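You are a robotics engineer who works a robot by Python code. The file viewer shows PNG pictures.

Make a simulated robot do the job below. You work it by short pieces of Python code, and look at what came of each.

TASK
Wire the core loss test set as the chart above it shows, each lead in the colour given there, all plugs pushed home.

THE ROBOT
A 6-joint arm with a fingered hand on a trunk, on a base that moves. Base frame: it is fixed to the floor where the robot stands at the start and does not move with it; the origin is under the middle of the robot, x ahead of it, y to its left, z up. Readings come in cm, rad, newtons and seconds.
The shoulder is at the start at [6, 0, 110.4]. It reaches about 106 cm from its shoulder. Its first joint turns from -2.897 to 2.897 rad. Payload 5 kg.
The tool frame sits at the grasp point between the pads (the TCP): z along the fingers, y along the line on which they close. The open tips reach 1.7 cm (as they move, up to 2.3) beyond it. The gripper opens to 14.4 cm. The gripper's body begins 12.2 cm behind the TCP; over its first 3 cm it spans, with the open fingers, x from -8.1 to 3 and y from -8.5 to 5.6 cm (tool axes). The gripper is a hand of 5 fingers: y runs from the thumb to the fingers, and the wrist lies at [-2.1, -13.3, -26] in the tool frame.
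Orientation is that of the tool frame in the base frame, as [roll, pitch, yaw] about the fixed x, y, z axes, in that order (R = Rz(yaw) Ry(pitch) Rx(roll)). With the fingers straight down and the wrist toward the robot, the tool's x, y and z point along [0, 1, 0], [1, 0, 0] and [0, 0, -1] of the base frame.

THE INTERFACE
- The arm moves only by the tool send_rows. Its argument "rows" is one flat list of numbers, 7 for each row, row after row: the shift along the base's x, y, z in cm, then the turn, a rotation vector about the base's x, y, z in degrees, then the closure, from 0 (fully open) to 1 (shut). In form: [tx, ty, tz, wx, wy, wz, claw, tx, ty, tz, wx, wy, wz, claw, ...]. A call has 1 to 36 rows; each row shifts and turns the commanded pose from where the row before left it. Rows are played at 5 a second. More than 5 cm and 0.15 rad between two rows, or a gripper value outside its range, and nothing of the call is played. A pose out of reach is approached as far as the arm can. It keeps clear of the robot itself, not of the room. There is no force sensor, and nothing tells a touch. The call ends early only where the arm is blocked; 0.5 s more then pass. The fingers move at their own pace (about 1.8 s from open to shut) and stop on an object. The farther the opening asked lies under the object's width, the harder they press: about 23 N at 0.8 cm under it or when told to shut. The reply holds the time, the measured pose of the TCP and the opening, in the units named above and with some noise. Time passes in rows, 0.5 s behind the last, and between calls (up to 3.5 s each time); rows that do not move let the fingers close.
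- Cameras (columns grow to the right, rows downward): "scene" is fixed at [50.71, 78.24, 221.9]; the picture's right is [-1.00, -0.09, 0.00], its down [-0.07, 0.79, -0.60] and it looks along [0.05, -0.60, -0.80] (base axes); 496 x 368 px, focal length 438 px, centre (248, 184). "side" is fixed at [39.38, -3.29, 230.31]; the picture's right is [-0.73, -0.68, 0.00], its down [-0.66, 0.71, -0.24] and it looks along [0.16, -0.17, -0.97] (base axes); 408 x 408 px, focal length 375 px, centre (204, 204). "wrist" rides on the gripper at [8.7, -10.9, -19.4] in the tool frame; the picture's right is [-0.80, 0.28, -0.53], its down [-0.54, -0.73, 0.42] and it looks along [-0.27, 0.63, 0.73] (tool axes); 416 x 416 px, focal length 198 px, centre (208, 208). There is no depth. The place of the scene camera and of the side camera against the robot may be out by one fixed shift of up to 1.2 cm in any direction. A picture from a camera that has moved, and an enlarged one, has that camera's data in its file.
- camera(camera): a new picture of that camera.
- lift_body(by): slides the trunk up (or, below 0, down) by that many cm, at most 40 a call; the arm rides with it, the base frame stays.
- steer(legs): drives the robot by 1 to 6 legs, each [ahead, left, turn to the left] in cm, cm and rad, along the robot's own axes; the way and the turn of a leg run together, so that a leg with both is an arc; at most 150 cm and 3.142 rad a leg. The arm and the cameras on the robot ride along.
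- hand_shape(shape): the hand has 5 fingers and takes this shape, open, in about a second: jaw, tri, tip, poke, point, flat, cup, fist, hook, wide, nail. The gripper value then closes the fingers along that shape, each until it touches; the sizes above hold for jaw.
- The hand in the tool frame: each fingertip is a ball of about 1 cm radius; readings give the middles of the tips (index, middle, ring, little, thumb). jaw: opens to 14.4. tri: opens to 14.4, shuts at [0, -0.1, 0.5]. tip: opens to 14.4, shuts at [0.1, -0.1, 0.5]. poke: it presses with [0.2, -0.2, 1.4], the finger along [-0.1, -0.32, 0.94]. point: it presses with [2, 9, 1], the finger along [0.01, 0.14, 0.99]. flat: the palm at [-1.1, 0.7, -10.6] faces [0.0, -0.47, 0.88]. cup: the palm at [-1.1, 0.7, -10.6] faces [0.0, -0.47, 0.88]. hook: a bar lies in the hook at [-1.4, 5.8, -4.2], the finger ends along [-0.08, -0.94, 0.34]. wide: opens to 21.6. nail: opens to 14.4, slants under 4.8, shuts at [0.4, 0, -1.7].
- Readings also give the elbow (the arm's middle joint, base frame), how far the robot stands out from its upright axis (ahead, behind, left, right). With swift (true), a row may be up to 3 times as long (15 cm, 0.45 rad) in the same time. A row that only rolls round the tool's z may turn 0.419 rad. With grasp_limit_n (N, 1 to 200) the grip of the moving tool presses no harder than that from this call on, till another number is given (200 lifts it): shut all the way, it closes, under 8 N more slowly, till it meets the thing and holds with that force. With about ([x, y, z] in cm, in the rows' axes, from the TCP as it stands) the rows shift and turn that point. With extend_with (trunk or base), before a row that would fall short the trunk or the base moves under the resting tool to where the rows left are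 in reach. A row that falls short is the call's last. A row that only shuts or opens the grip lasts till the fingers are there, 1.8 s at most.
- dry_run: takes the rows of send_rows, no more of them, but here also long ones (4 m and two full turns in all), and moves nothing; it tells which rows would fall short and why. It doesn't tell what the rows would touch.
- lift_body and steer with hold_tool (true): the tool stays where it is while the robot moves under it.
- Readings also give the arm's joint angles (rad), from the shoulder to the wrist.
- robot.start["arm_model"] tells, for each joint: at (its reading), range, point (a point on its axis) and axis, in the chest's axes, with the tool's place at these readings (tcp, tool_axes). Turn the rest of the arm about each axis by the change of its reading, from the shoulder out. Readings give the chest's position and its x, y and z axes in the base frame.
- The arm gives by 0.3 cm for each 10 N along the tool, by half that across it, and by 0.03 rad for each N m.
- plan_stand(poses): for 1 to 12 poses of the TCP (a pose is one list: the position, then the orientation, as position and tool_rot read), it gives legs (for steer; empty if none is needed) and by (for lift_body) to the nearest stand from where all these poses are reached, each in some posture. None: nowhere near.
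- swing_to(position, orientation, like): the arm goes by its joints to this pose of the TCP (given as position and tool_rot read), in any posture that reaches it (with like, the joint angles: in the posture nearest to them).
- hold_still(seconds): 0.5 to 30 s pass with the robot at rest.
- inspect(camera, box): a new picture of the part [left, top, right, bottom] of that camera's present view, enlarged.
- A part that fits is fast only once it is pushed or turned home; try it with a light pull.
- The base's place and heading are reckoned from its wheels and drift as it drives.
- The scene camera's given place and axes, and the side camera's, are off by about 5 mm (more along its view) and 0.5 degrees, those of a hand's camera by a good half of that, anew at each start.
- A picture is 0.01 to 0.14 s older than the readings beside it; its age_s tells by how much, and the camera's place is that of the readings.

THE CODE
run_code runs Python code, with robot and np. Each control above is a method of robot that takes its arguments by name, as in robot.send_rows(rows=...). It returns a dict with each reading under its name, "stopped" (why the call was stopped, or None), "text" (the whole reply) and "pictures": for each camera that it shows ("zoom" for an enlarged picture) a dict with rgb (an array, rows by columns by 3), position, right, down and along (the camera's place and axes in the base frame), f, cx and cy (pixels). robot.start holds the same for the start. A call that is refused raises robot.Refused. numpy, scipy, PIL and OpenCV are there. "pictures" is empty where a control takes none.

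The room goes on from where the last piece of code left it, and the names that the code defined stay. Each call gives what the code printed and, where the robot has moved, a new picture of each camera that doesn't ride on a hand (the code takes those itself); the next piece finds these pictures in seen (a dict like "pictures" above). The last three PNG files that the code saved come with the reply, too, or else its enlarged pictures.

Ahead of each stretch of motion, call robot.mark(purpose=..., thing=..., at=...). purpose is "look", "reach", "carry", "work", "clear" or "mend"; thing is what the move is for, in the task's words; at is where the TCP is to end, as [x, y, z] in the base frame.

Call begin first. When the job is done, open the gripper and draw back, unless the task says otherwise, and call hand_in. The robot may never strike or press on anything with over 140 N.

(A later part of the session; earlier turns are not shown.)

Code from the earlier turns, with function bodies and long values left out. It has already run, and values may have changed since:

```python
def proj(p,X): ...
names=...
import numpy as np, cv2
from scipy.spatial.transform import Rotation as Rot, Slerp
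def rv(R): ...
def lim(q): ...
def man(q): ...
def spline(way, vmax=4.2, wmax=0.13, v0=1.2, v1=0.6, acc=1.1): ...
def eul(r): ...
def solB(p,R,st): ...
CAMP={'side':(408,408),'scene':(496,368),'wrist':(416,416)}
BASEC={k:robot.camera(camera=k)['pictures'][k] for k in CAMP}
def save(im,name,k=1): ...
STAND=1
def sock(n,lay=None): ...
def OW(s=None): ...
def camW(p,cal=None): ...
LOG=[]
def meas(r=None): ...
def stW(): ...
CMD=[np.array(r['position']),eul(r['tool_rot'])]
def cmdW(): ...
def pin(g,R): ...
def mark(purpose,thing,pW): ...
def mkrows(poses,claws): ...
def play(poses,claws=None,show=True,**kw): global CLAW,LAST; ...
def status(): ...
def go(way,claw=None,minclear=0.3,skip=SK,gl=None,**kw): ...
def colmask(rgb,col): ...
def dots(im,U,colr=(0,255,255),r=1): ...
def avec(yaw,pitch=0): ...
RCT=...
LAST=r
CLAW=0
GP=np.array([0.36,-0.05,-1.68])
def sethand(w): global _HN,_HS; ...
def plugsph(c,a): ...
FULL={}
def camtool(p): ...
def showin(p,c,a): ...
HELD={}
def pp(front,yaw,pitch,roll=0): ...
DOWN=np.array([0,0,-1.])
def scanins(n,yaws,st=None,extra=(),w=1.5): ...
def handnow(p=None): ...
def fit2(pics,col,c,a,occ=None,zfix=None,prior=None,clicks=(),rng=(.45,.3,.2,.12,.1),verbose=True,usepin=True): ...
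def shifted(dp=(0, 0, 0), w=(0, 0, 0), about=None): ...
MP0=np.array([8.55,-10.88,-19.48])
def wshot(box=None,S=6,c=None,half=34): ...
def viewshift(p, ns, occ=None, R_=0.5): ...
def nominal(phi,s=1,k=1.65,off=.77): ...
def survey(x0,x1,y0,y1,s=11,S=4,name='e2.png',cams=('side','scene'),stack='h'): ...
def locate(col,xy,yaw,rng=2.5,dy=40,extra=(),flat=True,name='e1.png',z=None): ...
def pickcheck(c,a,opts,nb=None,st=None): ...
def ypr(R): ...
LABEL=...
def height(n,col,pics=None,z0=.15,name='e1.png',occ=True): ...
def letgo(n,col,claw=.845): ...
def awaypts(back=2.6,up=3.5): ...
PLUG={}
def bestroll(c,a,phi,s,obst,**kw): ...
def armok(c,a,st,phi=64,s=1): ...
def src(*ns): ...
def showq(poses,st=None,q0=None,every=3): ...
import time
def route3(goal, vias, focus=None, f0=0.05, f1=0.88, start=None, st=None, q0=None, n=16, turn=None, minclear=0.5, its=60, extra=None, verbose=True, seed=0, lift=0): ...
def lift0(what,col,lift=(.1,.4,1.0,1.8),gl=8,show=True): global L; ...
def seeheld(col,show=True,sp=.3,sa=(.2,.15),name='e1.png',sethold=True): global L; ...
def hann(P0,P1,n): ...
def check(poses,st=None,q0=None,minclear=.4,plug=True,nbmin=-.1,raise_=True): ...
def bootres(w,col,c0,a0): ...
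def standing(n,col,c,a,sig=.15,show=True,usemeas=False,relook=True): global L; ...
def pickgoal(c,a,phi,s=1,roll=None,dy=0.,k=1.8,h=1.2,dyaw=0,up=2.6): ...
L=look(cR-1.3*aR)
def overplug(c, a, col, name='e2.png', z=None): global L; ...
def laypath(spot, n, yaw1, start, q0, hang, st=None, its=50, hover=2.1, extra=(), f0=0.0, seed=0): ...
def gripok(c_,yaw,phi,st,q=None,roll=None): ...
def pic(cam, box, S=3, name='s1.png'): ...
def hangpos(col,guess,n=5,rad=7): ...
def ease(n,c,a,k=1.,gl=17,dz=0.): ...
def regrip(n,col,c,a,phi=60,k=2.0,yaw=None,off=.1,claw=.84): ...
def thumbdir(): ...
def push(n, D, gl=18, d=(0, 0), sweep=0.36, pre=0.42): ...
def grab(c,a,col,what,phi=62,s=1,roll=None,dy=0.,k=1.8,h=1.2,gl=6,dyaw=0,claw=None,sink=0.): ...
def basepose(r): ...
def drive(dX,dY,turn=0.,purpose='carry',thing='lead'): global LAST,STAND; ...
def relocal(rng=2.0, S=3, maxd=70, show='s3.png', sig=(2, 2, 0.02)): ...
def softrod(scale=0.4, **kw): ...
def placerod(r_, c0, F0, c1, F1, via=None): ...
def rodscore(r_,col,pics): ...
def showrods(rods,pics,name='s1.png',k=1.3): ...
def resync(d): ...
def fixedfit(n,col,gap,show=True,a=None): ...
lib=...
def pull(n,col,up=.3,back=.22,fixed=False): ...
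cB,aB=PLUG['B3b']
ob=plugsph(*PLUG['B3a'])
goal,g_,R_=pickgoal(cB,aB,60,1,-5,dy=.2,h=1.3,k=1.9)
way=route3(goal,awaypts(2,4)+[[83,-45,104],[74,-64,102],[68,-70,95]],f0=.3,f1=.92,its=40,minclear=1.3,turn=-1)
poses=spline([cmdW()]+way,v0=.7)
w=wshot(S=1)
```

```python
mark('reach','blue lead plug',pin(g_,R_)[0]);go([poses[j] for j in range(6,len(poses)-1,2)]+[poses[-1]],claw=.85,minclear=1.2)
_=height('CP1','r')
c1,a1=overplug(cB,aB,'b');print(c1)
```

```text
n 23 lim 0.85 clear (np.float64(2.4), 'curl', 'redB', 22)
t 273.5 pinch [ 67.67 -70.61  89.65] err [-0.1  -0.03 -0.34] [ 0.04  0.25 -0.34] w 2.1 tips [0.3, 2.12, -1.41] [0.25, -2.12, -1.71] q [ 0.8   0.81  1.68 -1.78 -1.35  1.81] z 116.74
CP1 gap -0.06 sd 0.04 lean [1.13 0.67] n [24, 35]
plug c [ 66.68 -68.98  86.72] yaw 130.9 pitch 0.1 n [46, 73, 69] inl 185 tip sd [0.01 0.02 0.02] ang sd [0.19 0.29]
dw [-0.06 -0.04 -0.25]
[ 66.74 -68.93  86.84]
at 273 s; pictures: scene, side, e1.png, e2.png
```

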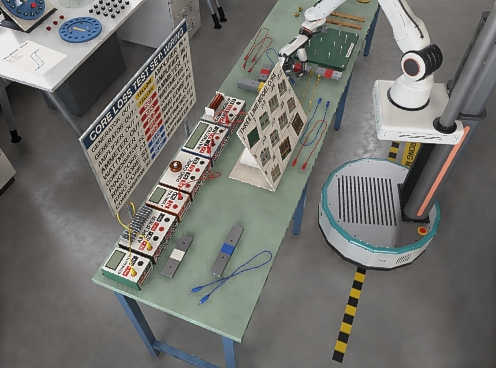

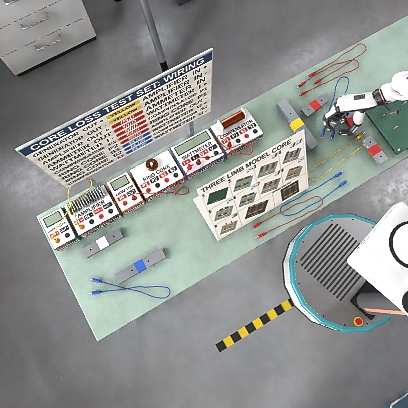

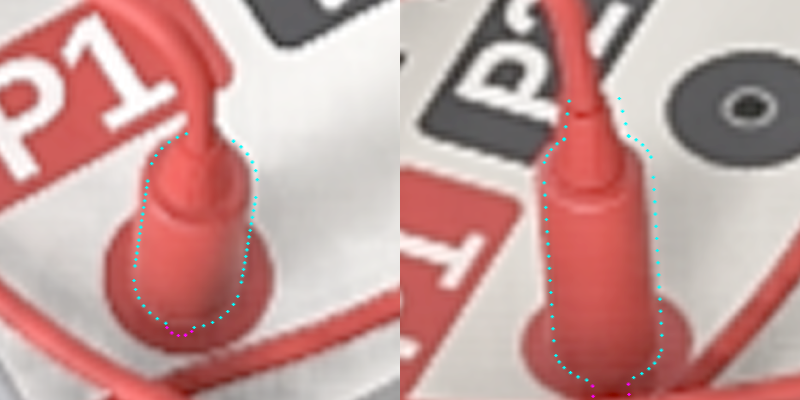

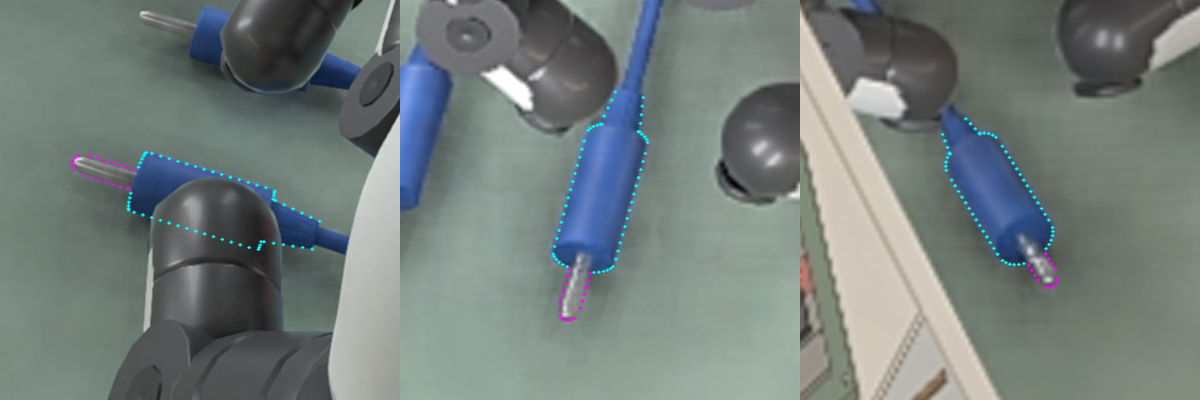

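```python
w0=grab(c1,a1,'b','blue lead plug',60,1,-5,dy=.15,h=1.27,k=1.9)
print('width',w0)
if w0>.2: c,a=lift0('blue lead plug','b')
st0=stW();print(st0)
for pos in ([72,-78,142],[60,-70,142],[48,-60,143]):
  print(pos,'azimuth %.0f'%np.degrees(np.arctan2(pos[1]-st0[1],pos[0]-st0[0])))
  for pitch in (45,70,88):
    print(pitch,end=': ')
    for yaw in range(60,221,20):
        q=solB(*pp(pos,yaw,pitch),st0);print('%d:%s'%(yaw,'--' if q is None else '%.2f/%.0f/%.1f'%(lim(q),man(q),q[3])),end='  ')
    print()
```

```text
clear (np.float64(0.8), 'curl', 'redB', 2) lim 0.9
t 276.2 pinch [ 67.8  -70.66  87.3 ] err [-0.06 -0.19 -0.21] [ 0.19 -0.23 -0.44] w 0.59 tips [0.44, 1.06, -1.58] [0.32, -1.6, -1.79] q [ 0.8   0.85  1.67 -1.77 -1.33  1.76] z 116.74
width 0.59
t 277.5 pinch [ 67.76 -70.34  88.96] err [-0.12  0.13 -0.35] [ 0.01  0.29 -0.5 ] w 0.4 tips [0.52, 1.09, -1.49] [0.33, -1.56, -1.86] q [ 0.79  0.82  1.68 -1.78 -1.34  1.79] z 116.73
plug c [ 66.36 -68.95  88.33] yaw 132.9 pitch -1.0 n [48, 44, 45] inl 132 tip sd [0.01 0.03 0.03] ang sd [0.27 0.43]
in hand: front [ 1.66 -0.17  0.06] phi 61.2 side -1.9 grip at -1.98 offset [-0.44 -0.06  0.79]
(np.float64(10.888215790554272), np.float64(-64.94017851172622), np.float64(0.28261784362603987), np.float64(116.72999999999999))
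[72, -78, 142] azimuth -12
45: 60:-0.26/8/3.1  80:-0.12/9/-3.0  100:0.03/9/-2.7  120:0.42/8/-2.3  140:0.65/7/-2.0  160:0.67/5/-1.7  180:--  200:--  220:--  
70: 60:0.05/9/2.8  80:0.09/10/2.8  100:-0.08/10/2.9  120:0.02/9/-2.8  140:0.60/10/-2.3  160:0.99/10/-1.9  180:0.89/8/-1.6  200:0.31/4/-1.1  220:--  
88: 60:0.26/9/2.6  80:0.42/11/2.4  100:0.05/10/2.4  120:-0.03/5/2.9  140:0.58/6/-2.3  160:0.84/11/-1.7  180:1.05/10/-1.4  200:0.59/8/-1.1  220:--  
[60, -70, 142] azimuth -6
45: 60:-0.22/11/3.1  80:-0.21/11/-3.1  100:-0.12/10/-2.8  120:0.36/11/-2.4  140:0.68/10/-2.1  160:0.84/9/-1.8  180:0.48/7/-1.5  200:--  220:--  
70: 60:-0.01/11/2.9  80:0.10/12/2.8  100:0.02/10/2.8  120:-0.16/7/-3.0  140:0.50/8/-2.4  160:0.81/11/-1.9  180:0.91/10/-1.6  200:0.46/8/-1.3  220:--  
88: 60:0.10/11/2.8  80:0.32/13/2.5  100:0.31/11/2.4  120:0.04/6/2.7  140:0.28/5/-2.6  160:0.54/8/-1.8  180:0.68/11/-1.4  200:0.57/9/-1.1  220:--  
[48, -60, 143] azimuth 8
45: 60:-0.22/9/-3.1  80:-0.27/9/-3.1  100:-0.11/8/-3.0  120:-0.02/7/-2.6  140:0.44/9/-2.2  160:0.69/10/-1.8  180:0.57/9/-1.6  200:0.18/6/-1.2  220:--  
70: 60:-0.14/7/-3.0  80:-0.11/10/3.0  100:0.02/9/2.8  120:-0.05/7/2.9  140:0.03/4/-2.8  160:0.63/6/-2.0  180:0.69/8/-1.5  200:0.45/8/-1.2  220:--  
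88: 60:--  80:-0.05/9/2.9  100:0.19/10/2.7  120:0.30/8/2.6  140:-0.04/4/2.7  160:0.40/3/-2.1  180:0.46/6/-1.3  200:0.43/7/-1.0  220:--
at 278 s; pictures: scene, side, e1.png
```

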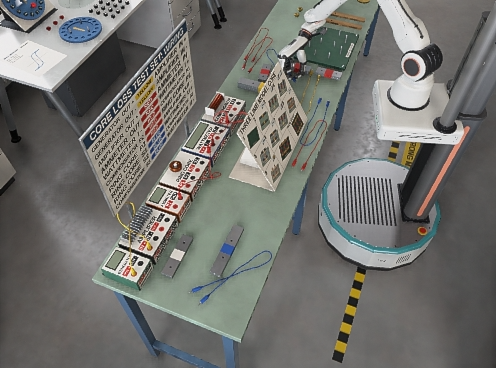

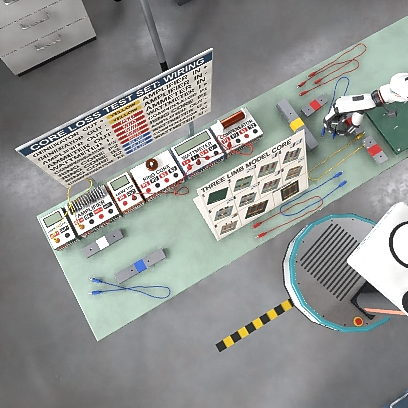

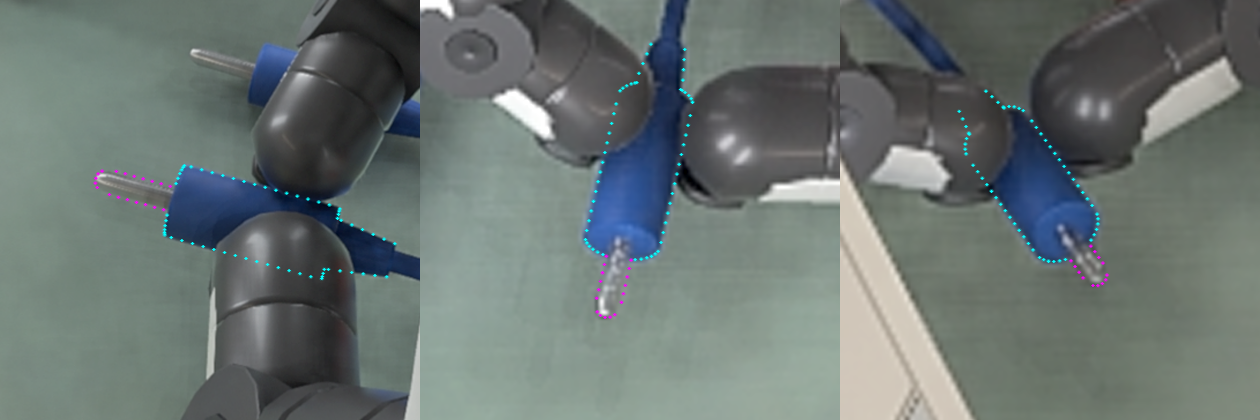

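```python
H0=dict(HELD);hd=stW()[2]
for st in ((11,4,hd,116.8),(15,-2,hd,116.8),(15,6,hd,116.8),(15,14,hd,116.8)):
    print(st);nominal(71,1,1.8,) ;scanins('WU-',[78,83],st=st,w=1.);nominal(63,1,1.8);scanins('WU-',[75,80],st=st,w=1.)
    print('   pick',armok(np.array([69.5,17,86.7]),avec(100),st,58))
HELD.update(H0)
```

```text
(11, 4, np.float64(0.28261784362603987), 116.8)
78 lim 1.00 man 11 clear 2.0 cam-inst arm 3.4 nb -0.3 palm
83 lim 0.91 man 11 clear 2.0 palm-inst arm 2.1 nb -0.3 palm
75 lim 1.02 man 10 clear 1.6 cam-inst arm 2.5 nb 0.9 thumb
80 lim 0.93 man 10 clear 1.7 fore-card arm 1.7 nb 1.1 palm
   pick lim 0.42 man 8 clear 1.1 thumb-bl
(15, -2, np.float64(0.28261784362603987), 116.8)
78 lim 0.84 man 12 clear 2.0 cam-inst arm 2.7 nb -0.3 palm
83 lim 0.76 man 12 clear 2.0 palm-inst arm 2.1 nb -0.3 palm
75 lim 0.85 man 11 clear 1.6 cam-inst arm 2.1 nb 0.9 thumb
80 lim 0.77 man 11 clear 1.2 fore-card arm 1.2 nb 1.1 palm
   pick lim 0.28 man 8 clear 1.1 thumb-bl
(15, 6, np.float64(0.28261784362603987), 116.8)
78 lim 0.85 man 11 clear 2.0 cam-inst arm 3.7 nb -0.3 palm
83 lim 0.77 man 11 clear 2.0 palm-inst arm 2.1 nb -0.3 palm
75 lim 0.86 man 10 clear 1.6 cam-inst arm 2.8 nb 0.9 thumb
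80 lim 0.79 man 10 clear 1.9 fore-card arm 1.9 nb 1.1 palm
   pick lim 0.32 man 8 clear 1.1 thumb-bl
(15, 14, np.float64(0.28261784362603987), 116.8)
78 lim 0.90 man 10 clear 2.0 cam-inst arm 3.9 nb -0.3 palm
83 lim 0.83 man 10 clear 2.0 palm-inst arm 2.1 nb -0.3 palm
75 lim 0.92 man 9 clear 1.6 cam-inst arm 3.5 nb 0.9 thumb
80 lim 0.85 man 9 clear 2.4 fore-card arm 2.4 nb 1.1 palm
   pick lim 0.40 man 9 clear 1.1 thumb-bl
at 278 s; pictures: none, as the robot has not moved
```

```python
sethand(.9);g1=pp([68.5,-65.5,140.5],90,88);res=[]
for seed in (0,1):
    way=route3(g1,[[67.5,-71,94],[70,-77,106],[70,-72,124]],focus=HELD['ct'],f0=.04,f1=.8,its=130,minclear=3,seed=seed);res.append(way)
PA=spline([cmdW()]+res[0],vmax=3.,v1=.5);i=check(PA,raise_=False);showq(PA)
g2=pp([45,-55,143],112,88);PB=hann(g1,g2,14);check(PB,q0=i['q'],raise_=False)
```

```text
turn -41 [ 33. -68.  12. -30.   0.   1. -17. -15. -34.] cost 86.7 n 34 lim 0.07 man 2.7 jump 0.99 clear (np.float64(3.2), 'curl', 'redB', 0) q [-0.17 -0.07  1.63  2.45 -1.57 -2.43]
turn -41 [-13. -26.  -4.   7.  -4.  -8.  30.  11.   5.] cost 58.2 n 26 lim 0.1 man 3.0 jump 0.79 clear (np.float64(3.2), 'curl', 'redB', 0) q [-0.17 -0.07  1.63  2.45 -1.57 -2.43]
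n 35 lim 0.07 man 2.3 jump 0.96 clear 3.2 curl-redB@0 seated 38.4 plug 3.3
0 [ 68.1 -71.   90.9] [130.  -6. -29.] [ 0.81  0.78  1.68 -1.77 -1.36  1.79] man 11.3 3.2 curl-redB
3 [ 68.4 -73.1  96.1] [122. -20. -20.] [ 0.91  0.61  1.93 -1.48 -1.32  1.44] man 12.1 6.0 thumb-redB
6 [ 68.6 -75.3  99.6] [115. -36. -10.] [ 1.    0.51  2.15 -1.07 -1.41  1.04] man 12.9 8.1 thumb-redB
9 [ 68.8 -77.5 103.2] [115. -53.   3.] [ 1.05  0.55  2.27 -0.64 -1.74  0.8 ] man 13.2 9.5 wrist-pins
12 [ 69.1 -78.7 109.1] [136. -70.  22.] [ 1.08  0.66  2.16 -0.4  -2.24  0.98] man 11.1 6.4 fore-pins
15 [ 69.2 -76.5 117.2] [157. -60.  39.] [ 1.06  0.39  2.17 -0.64 -2.03  0.93] man 12.8 17.2 fore-pins
18 [ 68.9 -74.5 121.3] [148. -45.  47.] [ 0.96 -0.02  2.4  -0.73 -1.5   0.58] man 12.2 24.8 index-card
21 [ 68.9 -72.8 124.4] [133. -32.  50.] [ 0.68 -0.36  2.5  -0.71 -0.73  0.2 ] man 6.3 24.1 index-card
24 [ 69.2 -71.3 127.2] [117. -20.  54.] [ 0.27 -0.43  2.41  1.12 -0.36 -1.76] man 3.5 23.2 palm-card
27 [ 69.6 -69.8 130.2] [100.  -8.  57.] [ 0.   -0.23  2.11  2.03 -1.01 -2.27] man 10.0 21.3 cam-card
30 [ 69.4 -67.4 136.2] [90. -2. 59.] [-0.1  -0.09  1.8   2.35 -1.42 -2.36] man 12.5 25.2 cam-card
33 [ 68.7 -65.  141.8] [90. -2. 59.] [-0.16 -0.08  1.65  2.44 -1.55 -2.42] man 12.1 30.7 cam-card
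34 [ 68.6 -64.7 142.5] [90. -2. 59.] [-0.17 -0.07  1.63  2.45 -1.57 -2.43] man 12.0 31.4 cam-card
n 14 lim 0.16 man 9.2 jump 0.12 clear 31.5 cam-card@0 seated 54.5 plug 31.0
at 278 s; pictures: none, as the robot has not moved
```

```python
t0=time.time();hd=stW()[2];stL=(11,4,hd,116.8);H0=dict(HELD);nominal(71,1,1.85,);print(HELD['ct'])
hs_=np.array([3.,.5,-51.5]);OPT={}
for yaw0,pitch0 in ((180,60),(175,85)):
    S0=pp([45,14,143],yaw0,pitch0);q0=solB(*S0,stL);print(yaw0,pitch0,q0)
    for seed in (0,1):
        P_=laypath((69,12),'WU-',79,S0,q0,hs_,st=stL,its=120,seed=seed,f0=.1);i=check(P_,st=stL,q0=q0,raise_=False);OPT[yaw0,seed]=(P_,q0)
HELD.update(H0);print(time.time()-t0)
```

```text
[ 1.86 -0.05 -0.35]
180 60 [ 0.6  -0.75  1.92 -1.73 -1.84  1.74]
turn -101 [ 28. -25.  12.  -5. -10.   2.  20.   3.   3.] cost 40.3 n 26 lim 0.22 man 7.1 jump 0.33 clear (np.float64(1.5), 'thumb', 'card', 16) q [ 0.35  0.88  1.6   1.63 -1.21 -1.69]
n 43 lim 0.22 man 6.7 jump 0.32 clear 1.6 thumb-card@33 seated 1.8 plug 0.7
turn -101 [ 21. -31.   3.  -3.  -1.   4. -16.   2.  -4.] cost 38.3 n 25 lim 0.21 man 7.8 jump 0.29 clear (np.float64(1.5), 'thumb', 'card', 14) q [ 0.35  0.88  1.6   1.63 -1.21 -1.69]
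n 43 lim 0.21 man 6.7 jump 0.28 clear 1.3 thumb-card@32 seated 1.8 plug 0.7
175 85 [ 0.77 -1.1   2.24 -1.63 -1.56  1.3 ]
turn -96 [ 17. -25. -19. -10.   4.   0.   8.  -3.   3.] cost 38.2 n 24 lim 0.27 man 6.9 jump 0.34 clear (np.float64(1.4), 'thumb', 'card', 14) q [ 0.35  0.88  1.6   1.63 -1.21 -1.69]
n 43 lim 0.27 man 2.8 jump 0.34 clear 1.3 thumb-card@32 seated 1.8 plug 0.7
turn -96 [ 28. -32.  -5.   0.   1.   7.  -7.  -8. -32.] cost 37.8 n 24 lim 0.22 man 7.7 jump 0.3 clear (np.float64(1.2), 'thumb', 'card', 14) q [ 0.35  0.88  1.6   1.63 -1.21 -1.69]
n 43 lim 0.22 man 2.8 jump 0.29 clear 1.2 thumb-card@32 seated 1.8 plug 0.7
40.954933881759644
at 278 s; pictures: none, as the robot has not moved
```

```python
sethand(.9);g1=pp([67,-66,142],152,55)
way=route3(g1,[[67,-70,96],[68.5,-72,112],[68,-68,130]],focus=HELD['ct'],f0=.04,f1=.95,its=20,minclear=2.5);PA=spline([cmdW()]+way,vmax=3.2,v1=.5,acc=.7)
g2=pp([47,-55,143.5],176,58);PB=hann(g1,g2,14);check(PA+PB)
mark('carry','blue lead',PB[-1][0]);play(PA+PB,1.0,grasp_limit_n=10)
c,a=seeheld('b')
s1=pic('scene',[235,0,365,170],name='s1.png')
```

```text
turn 20 [0. 0. 0. 0. 0. 0. 0. 0. 0.] cost 22.1 n 17 lim 0.74 man 10.0 jump 0.09 clear (np.float64(3.4), 'curl', 'redB', 0) q [ 0.57 -0.13  1.44 -2.11 -1.53  2.08]
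n 36 lim 0.74 man 8.7 jump 0.07 clear 3.2 curl-redB@0 seated 38.0 plug 3.2
t 284.7 pinch [ 55.12 -59.53 144.75] err [ 7.79 -4.74 -0.93] [ 0.63  1.25 -9.86] w 0.34 tips [0.52, 1.09, -1.49] [0.32, -1.53, -1.72] q [ 0.56 -0.42  1.68 -1.92 -1.72  1.99] z 116.77
plug c [ 46.91 -54.93 143.5 ] yaw 176.0 pitch 49.9 n [47, 0, 0] inl 43 tip sd [0.24 0.21 0.22] ang sd [0.44 1.15]
in hand: front [ 1.74 -0.1   0.02] phi 69.3 side -1.9 grip at -1.89 offset [-0.39  0.01  1.03]
at 288 s; pictures: scene, side, e1.png, s1.png
```

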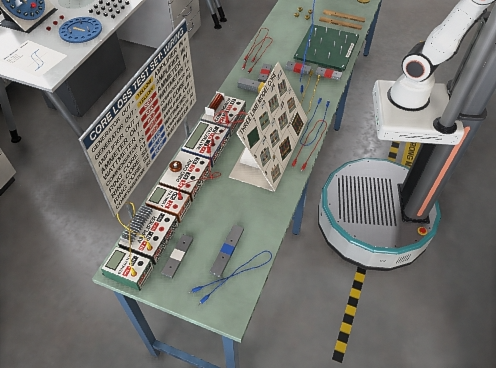

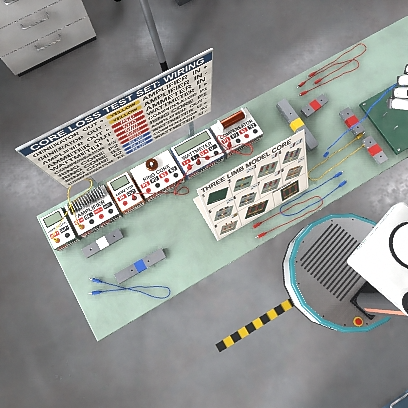

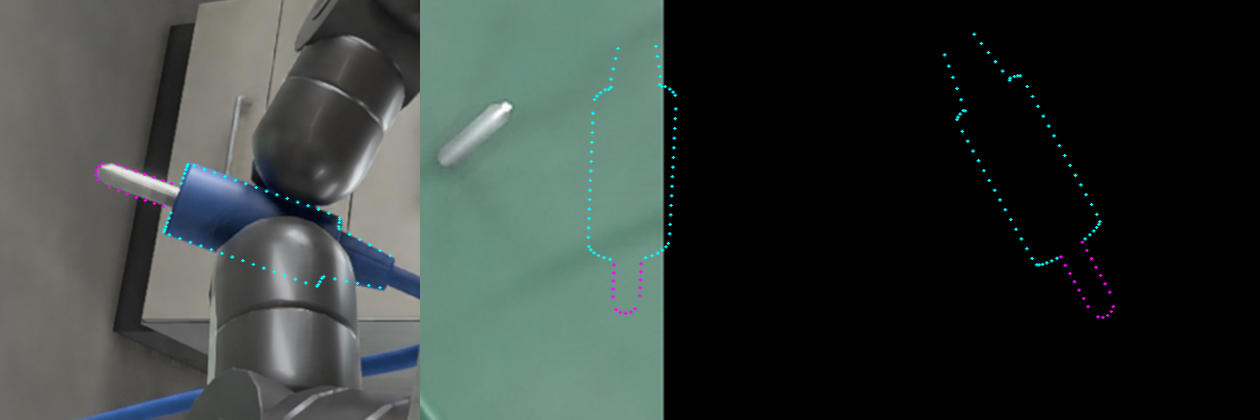

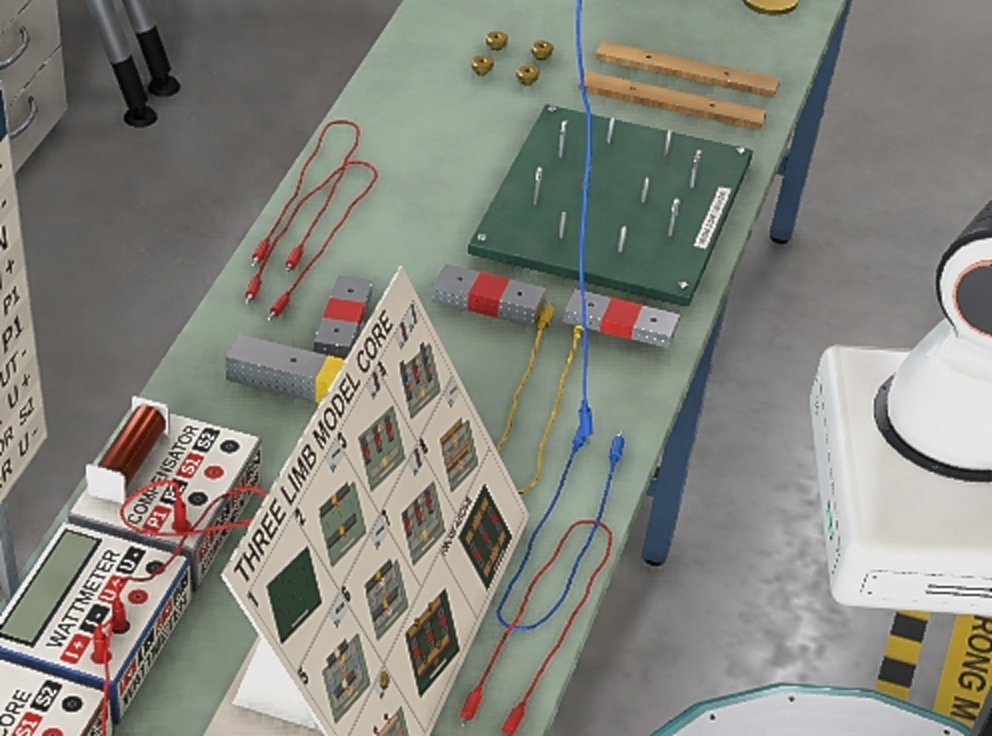

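```python
print(LAST['text']);print(LAST['stopped'])
A,t=OW()
for j,(p,R) in enumerate(PB):print(j,np.round(p+R@GP,1),np.round(p-meas()[0],2),np.round(np.degrees(rv(R@meas()[1].T)),1))
```

```text
t: 284.7
position: [36.58, -72.17, 143.44]
tool_rot: [3.102, 0.486, 2.565]
gripper_width: 0.34
shape: nail
fingertips: [[0.52, 1.09, -1.49], [-1.21, -0.5, -8.08], [-3.6, -0.76, -9.11], [-5.26, -0.9, -9.79], [0.32, -1.53, -1.72]]
joint angles: [0.559, -0.419, 0.0, 1.677, -1.922, -1.724, 1.99]
elbow: [-11.4, -57.8, 150.64]
out of reach, approached as far as the arm can: row 30 (row 30: the arm would meet the robot's body; short by 1.0 cm and 0.017 rad)
joints allow a turn about the tool's z of: [0.0, -1.222]
trunk travel left (down, up): [-57.7, 1.3]
robot x, y, heading: [-8.68, -63.77, -0.015]
stands out: [49.6, 31.9, 31.9, 31.9]
chest position: [-8.32, -63.85, 116.77]
chest axes: [[0.9999, -0.0153, -0.0001], [0.0153, 0.9999, -0.0003], [0.0001, 0.0003, 1.0]]
None
0 [ 67.3 -66.1 144.1] [12.09 -6.84 -0.64] [  0.2   1.7 -14.1]
1 [ 67.  -65.9 144.2] [11.77 -6.65 -0.62] [  0.2   1.7 -13.7]
2 [ 66.2 -65.5 144.2] [10.96 -6.18 -0.55] [  0.2   1.5 -12.7]
3 [ 64.7 -64.7 144.3] [ 9.54 -5.35 -0.44] [  0.1   1.3 -11. ]
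4 [ 62.7 -63.5 144.5] [ 7.5  -4.16 -0.28] [ 0.   1.  -8.5]
5 [ 60.1 -62.1 144.7] [ 4.98 -2.69 -0.08] [-0.1  0.6 -5.5]
6 [ 57.3 -60.5 144.9] [ 2.18 -1.06  0.14] [-0.2  0.2 -2.1]
7 [ 54.5 -59.  145.1] [-0.62  0.57  0.36] [-0.3 -0.2  1.2]
8 [ 51.9 -57.6 145.3] [-3.15  2.04  0.56] [-0.4 -0.6  4.3]
9 [ 49.9 -56.4 145.5] [-5.18  3.22  0.72] [-0.5 -0.9  6.7]
10 [ 48.5 -55.6 145.6] [-6.61  4.05  0.83] [-0.6 -1.1  8.4]
11 [ 47.7 -55.2 145.6] [-7.42  4.53  0.9 ] [-0.6 -1.2  9.4]
12 [ 47.3 -55.  145.7] [-7.74  4.71  0.92] [-0.6 -1.2  9.8]
13 [ 47.3 -55.  145.7] [-7.79  4.74  0.93] [-0.6 -1.3  9.9]
at 288 s; pictures: none, as the robot has not moved
```

```python
r=robot.dry_run(rows=[0,0,0,0,0,0,1.]);print(r['text'])
pm,Rm=meas();A,t=OW()
CMD[0]=A.T@(pm+[.1,-.05,.25]-t);CMD[1]=A.T@Rm
def dry(poses,claw=1.):
    rows,p,R=mkrows(poses,[claw]*len(poses));out=[]
    if len(poses)>36:
        k=int(np.ceil(len(poses)/36));sub=poses[k-1::k]+([poses[-1]] if len(poses)%k else []);rows,p,R=mkrows(sub[-36:],[claw]*len(sub[-36:]))
    r=robot.dry_run(rows=[float(x) for x in rows.ravel()]);print(r['text'][:400]);return r
print(ypr(cmdW()[1]))
for pos in ([55,-58,155],[57,-55,160],[60,-50,165]):
  for pitch in (50,70):
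    print(pos,pitch,end=': ')
    for yaw in range(150,211,15):
        q=solB(*pp(pos,yaw,pitch),stW());print('%d:%s'%(yaw,'--' if q is None else '%.2f/%.0f/%.1f/%.2f'%(lim(q),man(q),q[3],q[1])),end='  ')
    print()
```

```text
every row is in reach
fingertips at the last pose, as now bent (base frame): [[36.3, -70.5, 144.6], [34.0, -71.2, 151.1], [35.2, -72.3, 153.2], [36.0, -73.1, 154.6], [34.9, -72.8, 144.8]]
(-194, 49, -1)
[55, -58, 155] 50: 150:0.46/9/-2.2/-0.32  165:0.65/8/-1.9/-0.25  180:0.62/7/-1.5/-0.15  195:0.28/5/-1.2/-0.03  210:--  
[55, -58, 155] 70: 150:0.20/6/-2.7/-0.56  165:0.78/7/-2.1/-0.53  180:1.02/9/-1.6/-0.43  195:0.68/8/-1.3/-0.29  210:0.29/6/-0.9/-0.14  
[57, -55, 160] 50: 150:0.25/6/-2.2/-0.14  165:0.41/6/-1.9/-0.07  180:0.43/4/-1.5/0.05  195:0.02/1/-0.9/0.23  210:--  
[57, -55, 160] 70: 150:0.11/7/-2.8/-0.41  165:0.64/8/-2.2/-0.39  180:1.05/8/-1.8/-0.31  195:0.72/7/-1.4/-0.18  210:0.34/5/-1.0/-0.01  
[60, -50, 165] 50: 150:--  165:--  180:--  195:--  210:--  
[60, -50, 165] 70: 150:0.02/7/-2.8/-0.17  165:0.48/6/-2.4/-0.17  180:0.84/6/-1.9/-0.11  195:0.69/5/-1.5/0.03  210:0.32/1/-0.9/0.30
at 292 s; pictures: scene, side
```

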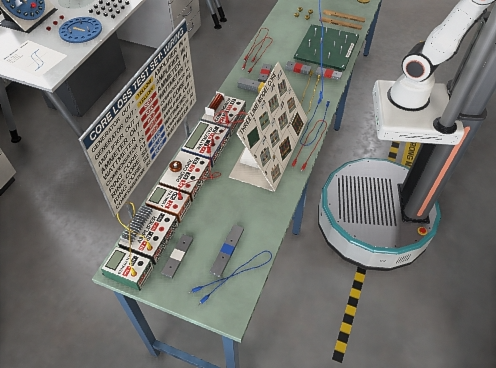

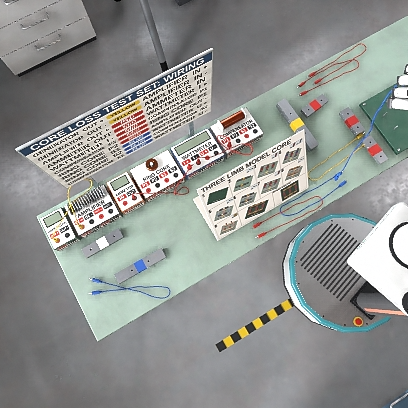

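```python
lib='''
def rawpose(n=6):
    ps=[];Rs=[]
    for i in range(n):
        p=robot.inspect(camera='wrist',box=[200.,200.,216.,216.])['pictures']['zoom'];R=np.stack([p['right'],p['down'],p['along']],1)@RCT.T;Rs.append(R);ps.append(np.array(p['position'])-R@MP0)
    return np.mean(ps,0),Rot.from_matrix(Rs).mean().as_matrix(),np.std(ps,0)
def synccmd(sag=.1,w=1.):
    p,R,sd=rawpose();d=p+[0,0,sag]-CMD[0];r_=rv(R@CMD[1].T);print('sync',OW()[0]@d,np.degrees(r_),'sd',sd)
    CMD[0]=CMD[0]+w*d;CMD[1]=Rot.from_rotvec(w*r_).as_matrix()@CMD[1]
def play(poses,claws=None,show=True,**kw):
    global LAST,CLAW
    if claws is None:claws=CLAW
    if np.isscalar(claws):claws=[claws]*len(poses)
    for i in range(0,len(poses),36):
        rows,p,R=mkrows(poses[i:i+36],claws[i:i+36])
        r=robot.send_rows(rows=[float(x) for x in rows.ravel()],**kw);LAST=r;LOG.append(r);CMD[0]=p;CMD[1]=R;CLAW=float(claws[i:i+36][-1])
        if r['stopped'] or 'out of reach' in r['text']:
            print(r['text']);CMD[0]=np.array(r['position'])+[0,0,.1];CMD[1]=eul(r['tool_rot']);raise RuntimeError('move ended early: %s'%r['stopped'])
    if show:status()
    return True
'''
open('lib44.py','w').write(lib);exec(lib)
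sethand(.9);PA=hann(cmdW(),pp([54,-59,157],175,53),9);check(PA);r=dry(PA)
if 'every row' in r['text']:
    mark('carry','blue lead',PA[-1][0]);play(PA,1.0,grasp_limit_n=10)
    hp=hangpos('b',np.array([57,-59,106.]),n=3);print(hp)
```

```text
n 9 lim 0.68 man 7.2 jump 0.12 clear 33.8 upper-table@8 seated 61.5 plug 34.4
every row is in reach
fingertips at the last pose, as now bent (base frame): [[35.3, -69.6, 158.8], [32.8, -70.4, 165.1], [34.0, -71.2, 167.4], [34.8, -71.8, 168.8], [34.4, -72.1, 159.0]]
t 299.1 pinch [ 54.19 -58.78 159.08] err [-0.08  0.25 -0.1 ] [-0.14  0.25 -0.05] w 0.35 tips [0.56, 1.04, -1.59] [0.32, -1.53, -1.72] q [ 0.59 -0.2   1.11 -1.61 -2.18  2.29] z 116.77
scene 2 swing [1.08 0.21 0.02]
side 2 swing [3.91 0.18 0.6 ]
[ 53.41 -57.47 105.6 ]
at 303 s; pictures: scene, side, 1313_zoom.png, 1314_zoom.png, 1315_zoom.png
```

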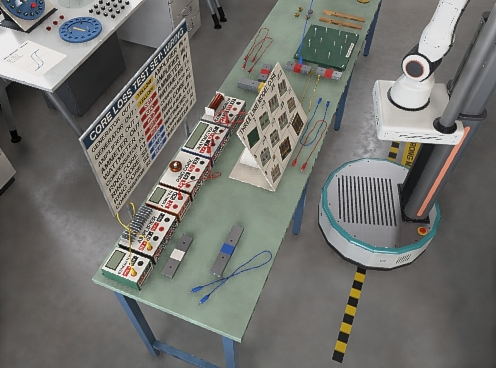

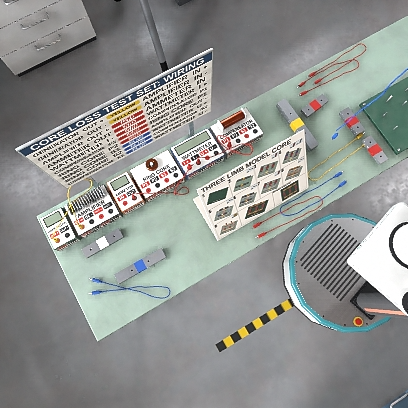

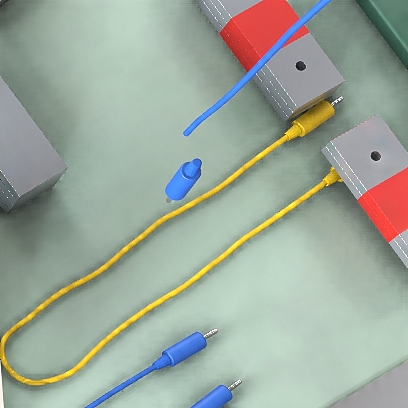

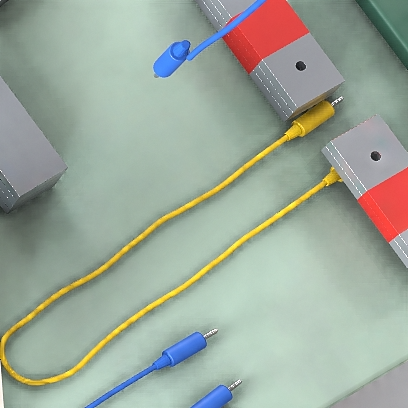

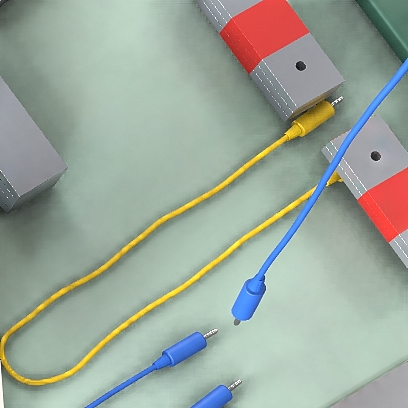

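```python
lib='''
def swingtrack(col,guess,n=14,cam='side',rad=12):
    out=[]
    for i in range(n):
        pw=camW(dict(BASEC[cam],cam=cam));u,v=proj(pw,guess);h=max(34,rad*pw['f']/np.linalg.norm(guess-pw['position']));W,H=CAMP[cam]
        r=robot.inspect(camera=cam,box=[float(x) for x in (max(0,u-h),max(0,v-h),min(W,u+h),min(H,v+h))]);p=dict(r['pictures']['zoom'],cam=cam,stand=STAND);pw=camW(p);k=pw['f']/np.linalg.norm(guess-pw['position'])
        dt=cv2.distanceTransform((colmask(p['rgb'],col)>.2).astype(np.uint8),cv2.DIST_L2,5)
        if dt.max()<.45*k:continue
        yy,xx=np.mgrid[:dt.shape[0],:dt.shape[1]];i0,j0=np.unravel_index(dt.argmax(),dt.shape);m=(dt>.85*dt.max())&(np.hypot(yy-i0,xx-j0)<2*k)
        d=pw['along']+(xx[m].mean()+.5-pw['cx'])/pw['f']*pw['right']+(yy[m].mean()+.5-pw['cy'])/pw['f']*pw['down'];X=pw['position']+d*(guess[2]-pw['position'][2])/d[2]
        out.append([r.get('t',np.nan)-p.get('age_s',0),X[0],X[1]])
    return np.array(out)
'''
open('lib45.py','w').write(lib);exec(lib)
T_=swingtrack('b',np.array([57,-59,107.]),n=24);print(T_)
r=robot.inspect(camera='side',box=[0.,0.,68.,68.]);print(r.keys(),r['pictures']['zoom'].keys(),r['text'])
```

```text
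[[   nan  46.9  -52.2 ]
 [   nan  46.92 -52.18]
 [   nan  46.92 -52.18]
 [   nan  46.92 -52.18]
 [   nan  46.92 -52.18]
 [   nan  46.92 -52.18]
 [   nan  46.92 -52.18]
 [   nan  46.92 -52.18]
 [   nan  46.92 -52.18]
 [   nan  46.92 -52.18]
 [   nan  46.92 -52.18]
 [   nan  46.92 -52.18]
 [   nan  46.92 -52.18]
 [   nan  46.92 -52.18]
 [   nan  46.92 -52.18]
 [   nan  46.92 -52.18]
 [   nan  46.92 -52.18]
 [   nan  46.92 -52.18]
 [   nan  46.92 -52.18]
 [   nan  46.92 -52.18]
 [   nan  46.92 -52.18]
 [   nan  46.92 -52.18]
 [   nan  46.92 -52.18]
 [   nan  46.92 -52.18]]
dict_keys(['stopped', 'text', '6.00 times; it has an f, cx and cy of its own', 'pictures']) dict_keys(['position', 'right', 'down', 'along', 'f', 'cx', 'cy', 'age_s', 'rgb']) 6.00 times; it has an f, cx and cy of its own
at 319 s; pictures: 1339_zoom.png, 1340_zoom.png, 1341_zoom.png
```

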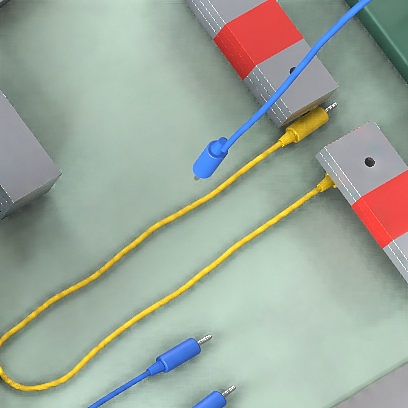

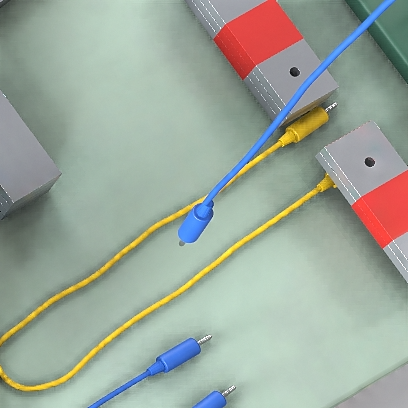

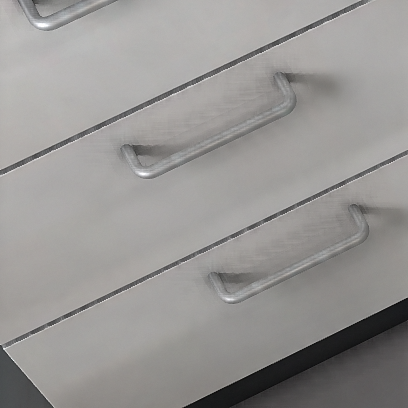

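```python
s=open('lib45.py').read().replace("        if dt.max()<.45*k:continue","        for x in skip:cv2.circle(dt,tuple(int(t) for t in proj(pw,x)),int(2.2*k),0,-1)\n        if dt.max()<.45*k:continue").replace("rad=12):","rad=12,skip=()):").replace("[r.get('t',np.nan)-p.get('age_s',0),X[0],X[1]]","X[:2]")
open('lib45.py','w').write(s);exec(s)
T_=swingtrack('b',np.array([57,-59,107.]),n=14,skip=[PLUG[k][0]-1.3*PLUG[k][1] for k in ('B2a','B2b')]);print(T_.T,T_.min(0),T_.max(0))
save(np.zeros((8,8,3),np.uint8),'s1.png')
```

```text
[[ 56.7   60.85  58.46  57.05  60.62  58.32  57.55  59.81  58.77  58.58  58.58  58.58  58.58  58.63]
 [-57.26 -59.   -59.81 -57.28 -58.55 -59.81 -57.67 -58.55 -58.77 -58.59 -58.61 -58.61 -58.59 -58.69]] [ 56.7  -59.81] [ 60.85 -57.26]
at 327 s; pictures: s1.png
```

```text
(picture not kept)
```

```python
r=drive(-.4,69,thing='blue lead to WATTMETER U -')
synccmd()
w=wshot(S=1);save(w['rgb'],'s2.png',2)
T_=swingtrack('b',np.array([58,10,107.]),n=10,cam='scene',rad=14,skip=[]);print(T_.T)
```

```text
stopped None base [  9.71   4.52   0.27 116.75]
t 331.1 pinch [ 53.29   9.96 158.89] err [-0.08  0.08 -0.29] [-0.5   0.12  0.08] w 0.33 tips [0.52, 1.1, -1.48] [0.26, -1.56, -1.83] q [ 0.58 -0.2   1.1  -1.61 -2.17  2.29] z 116.75
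sync [-0.3  -0.06 -0.08] [-0.29  0.18 -0.  ] sd [0. 0. 0.]
[[58.52 57.15 57.89 58.49 56.99 58.33 58.41 57.12 58.21 58.29]
 [10.47  8.25 12.86  9.94  8.74 12.41  9.46  8.76 12.79 10.01]]
at 340 s; pictures: scene, side, s2.png
```

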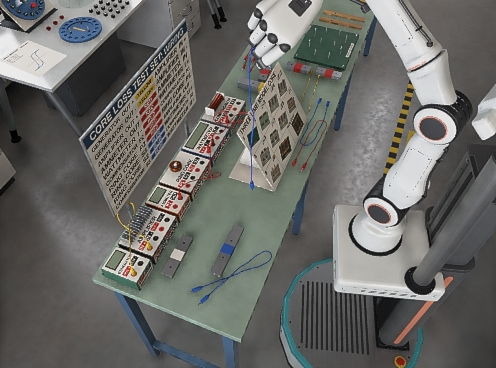

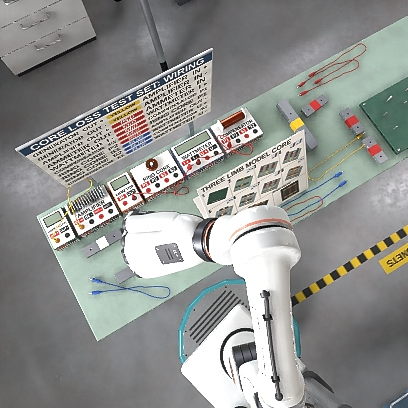

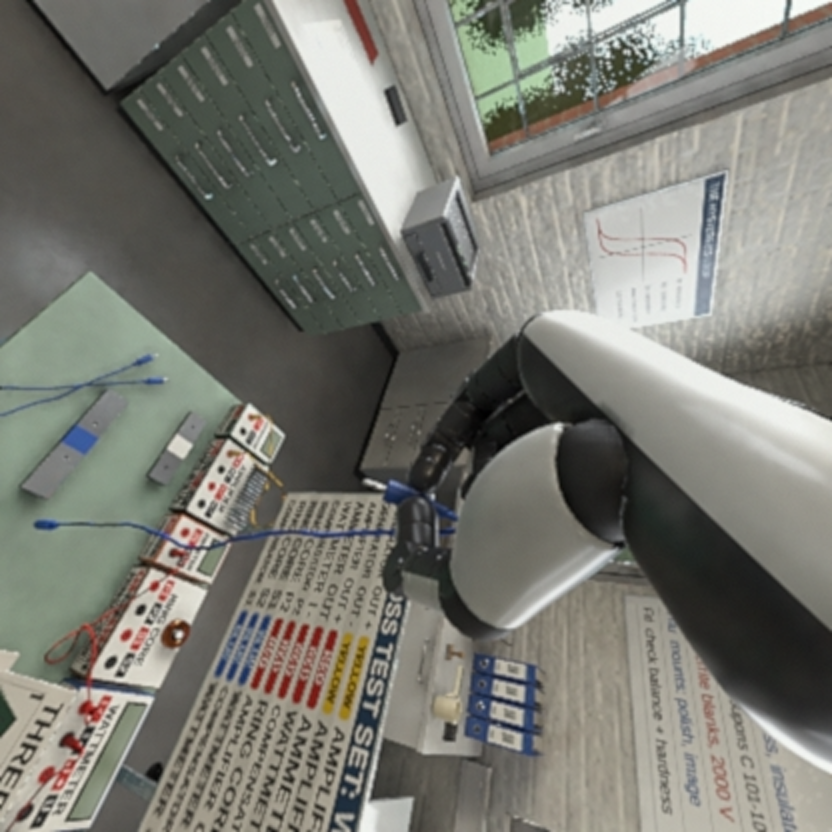

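```python
relocal(rng=1.6,S=4,maxd=85,sig=(1.5,1.5,.015))
c,a=seeheld('b')
hp=hangpos('b',np.array([57.8,10.5,106.]),n=4);print(hp,hp-c)
```

```text
too few sockets []
plug c [ 52.96  10.07 156.93] yaw 165.7 pitch 52.4 n [45, 0, 9] inl 52 tip sd [0.07 0.15 0.13] ang sd [1.33 1.97]
in hand: front [ 1.79  0.05 -0.02] phi 69.6 side 3.4 grip at -1.92 offset [-0.37 -0.01  0.99]
scene 4 swing [0. 0. 0.]
[ 58.07  10.18 104.7 ] [  5.11   0.11 -52.23]
at 342 s; pictures: e1.png
```

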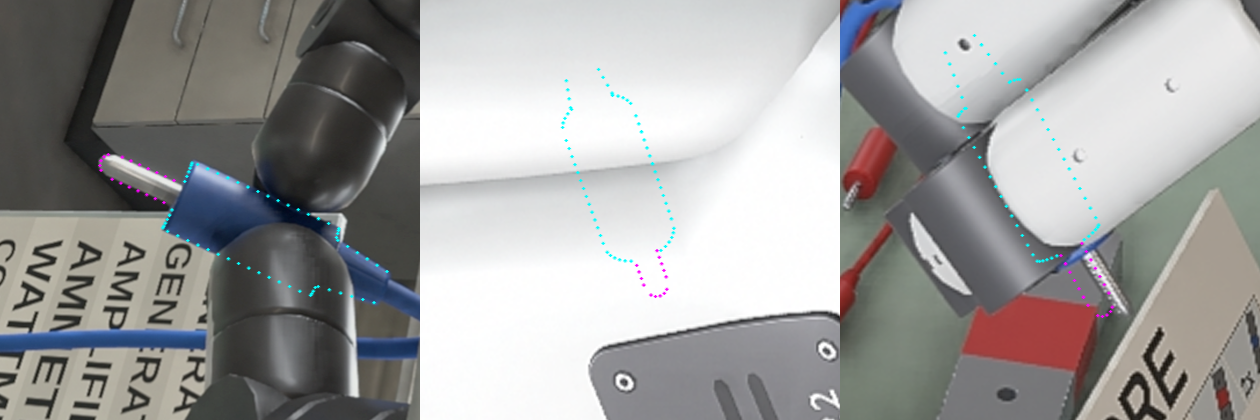

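```python
p=wshot(box=[0,200,160,416],S=5);im=p['rgb'].copy();dots(im,proj(camW(p),np.array([sock(n) for n in names])),(0,255,0),2);save(im,'s1.png')
print(viewshift(p,[n for n in names if n not in FULL],None,1.6))
t,R=camtool(L[0])
for side in (-2,2):
    pr=lambda c,a:np.r_[((R.T@a)[1]-np.radians(side))/.01,((R.T@(c-t))-[1.75,-.1,0])/.2]
    c_,a_=fit2(L[:1],'b',c,a,occ=handnow(L[0]),prior=pr);showin(L[0],c_,a_)
```

```text
{'G-': (array([607.56,  78.  ]), np.float32(107.96258)), 'AI-': (array([552.6 , 173.89]), np.float32(96.6475)), 'AO+': (array([528.81, 215.43]), np.float32(97.18272)), 'AO-': (array([503.77, 259.46]), np.float32(108.76179)), 'MI': (array([462.7 , 331.15]), np.float32(72.75463)), 'RP1': (array([385.96, 465.09]), np.float32(85.69278)), 'RP2': (array([351.99, 524.44]), np.float32(103.71786)), 'RS1': (array([315.85, 587.69]), np.float32(94.78182)), 'RS2': (array([276.92, 655.57]), np.float32(104.06846)), 'WU+': (array([116.04, 936.27]), np.float32(59.284195)), 'WU-': (array([  62.34, 1030.76]), np.float32(76.159615))}
plug c [ 52.76   9.94 157.14] yaw 173.5 pitch 44.5 n [46] inl 40 tip sd [0.14 0.07 0.1 ] ang sd [0.53 1.07]
in hand: front [ 1.82 -0.1  -0.29] phi 77.8 side -1.3 grip at -1.72 offset [-0.22 -0.01  1.02]
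plug c [ 52.81   9.99 157.05] yaw 168.1 pitch 50.2 n [47] inl 45 tip sd [0.13 0.07 0.1 ] ang sd [0.59 1.02]
in hand: front [ 1.83 -0.05 -0.2 ] phi 71.9 side 2.2 grip at -1.86 offset [-0.29 -0.07  0.91]
at 342 s; pictures: s1.png
```

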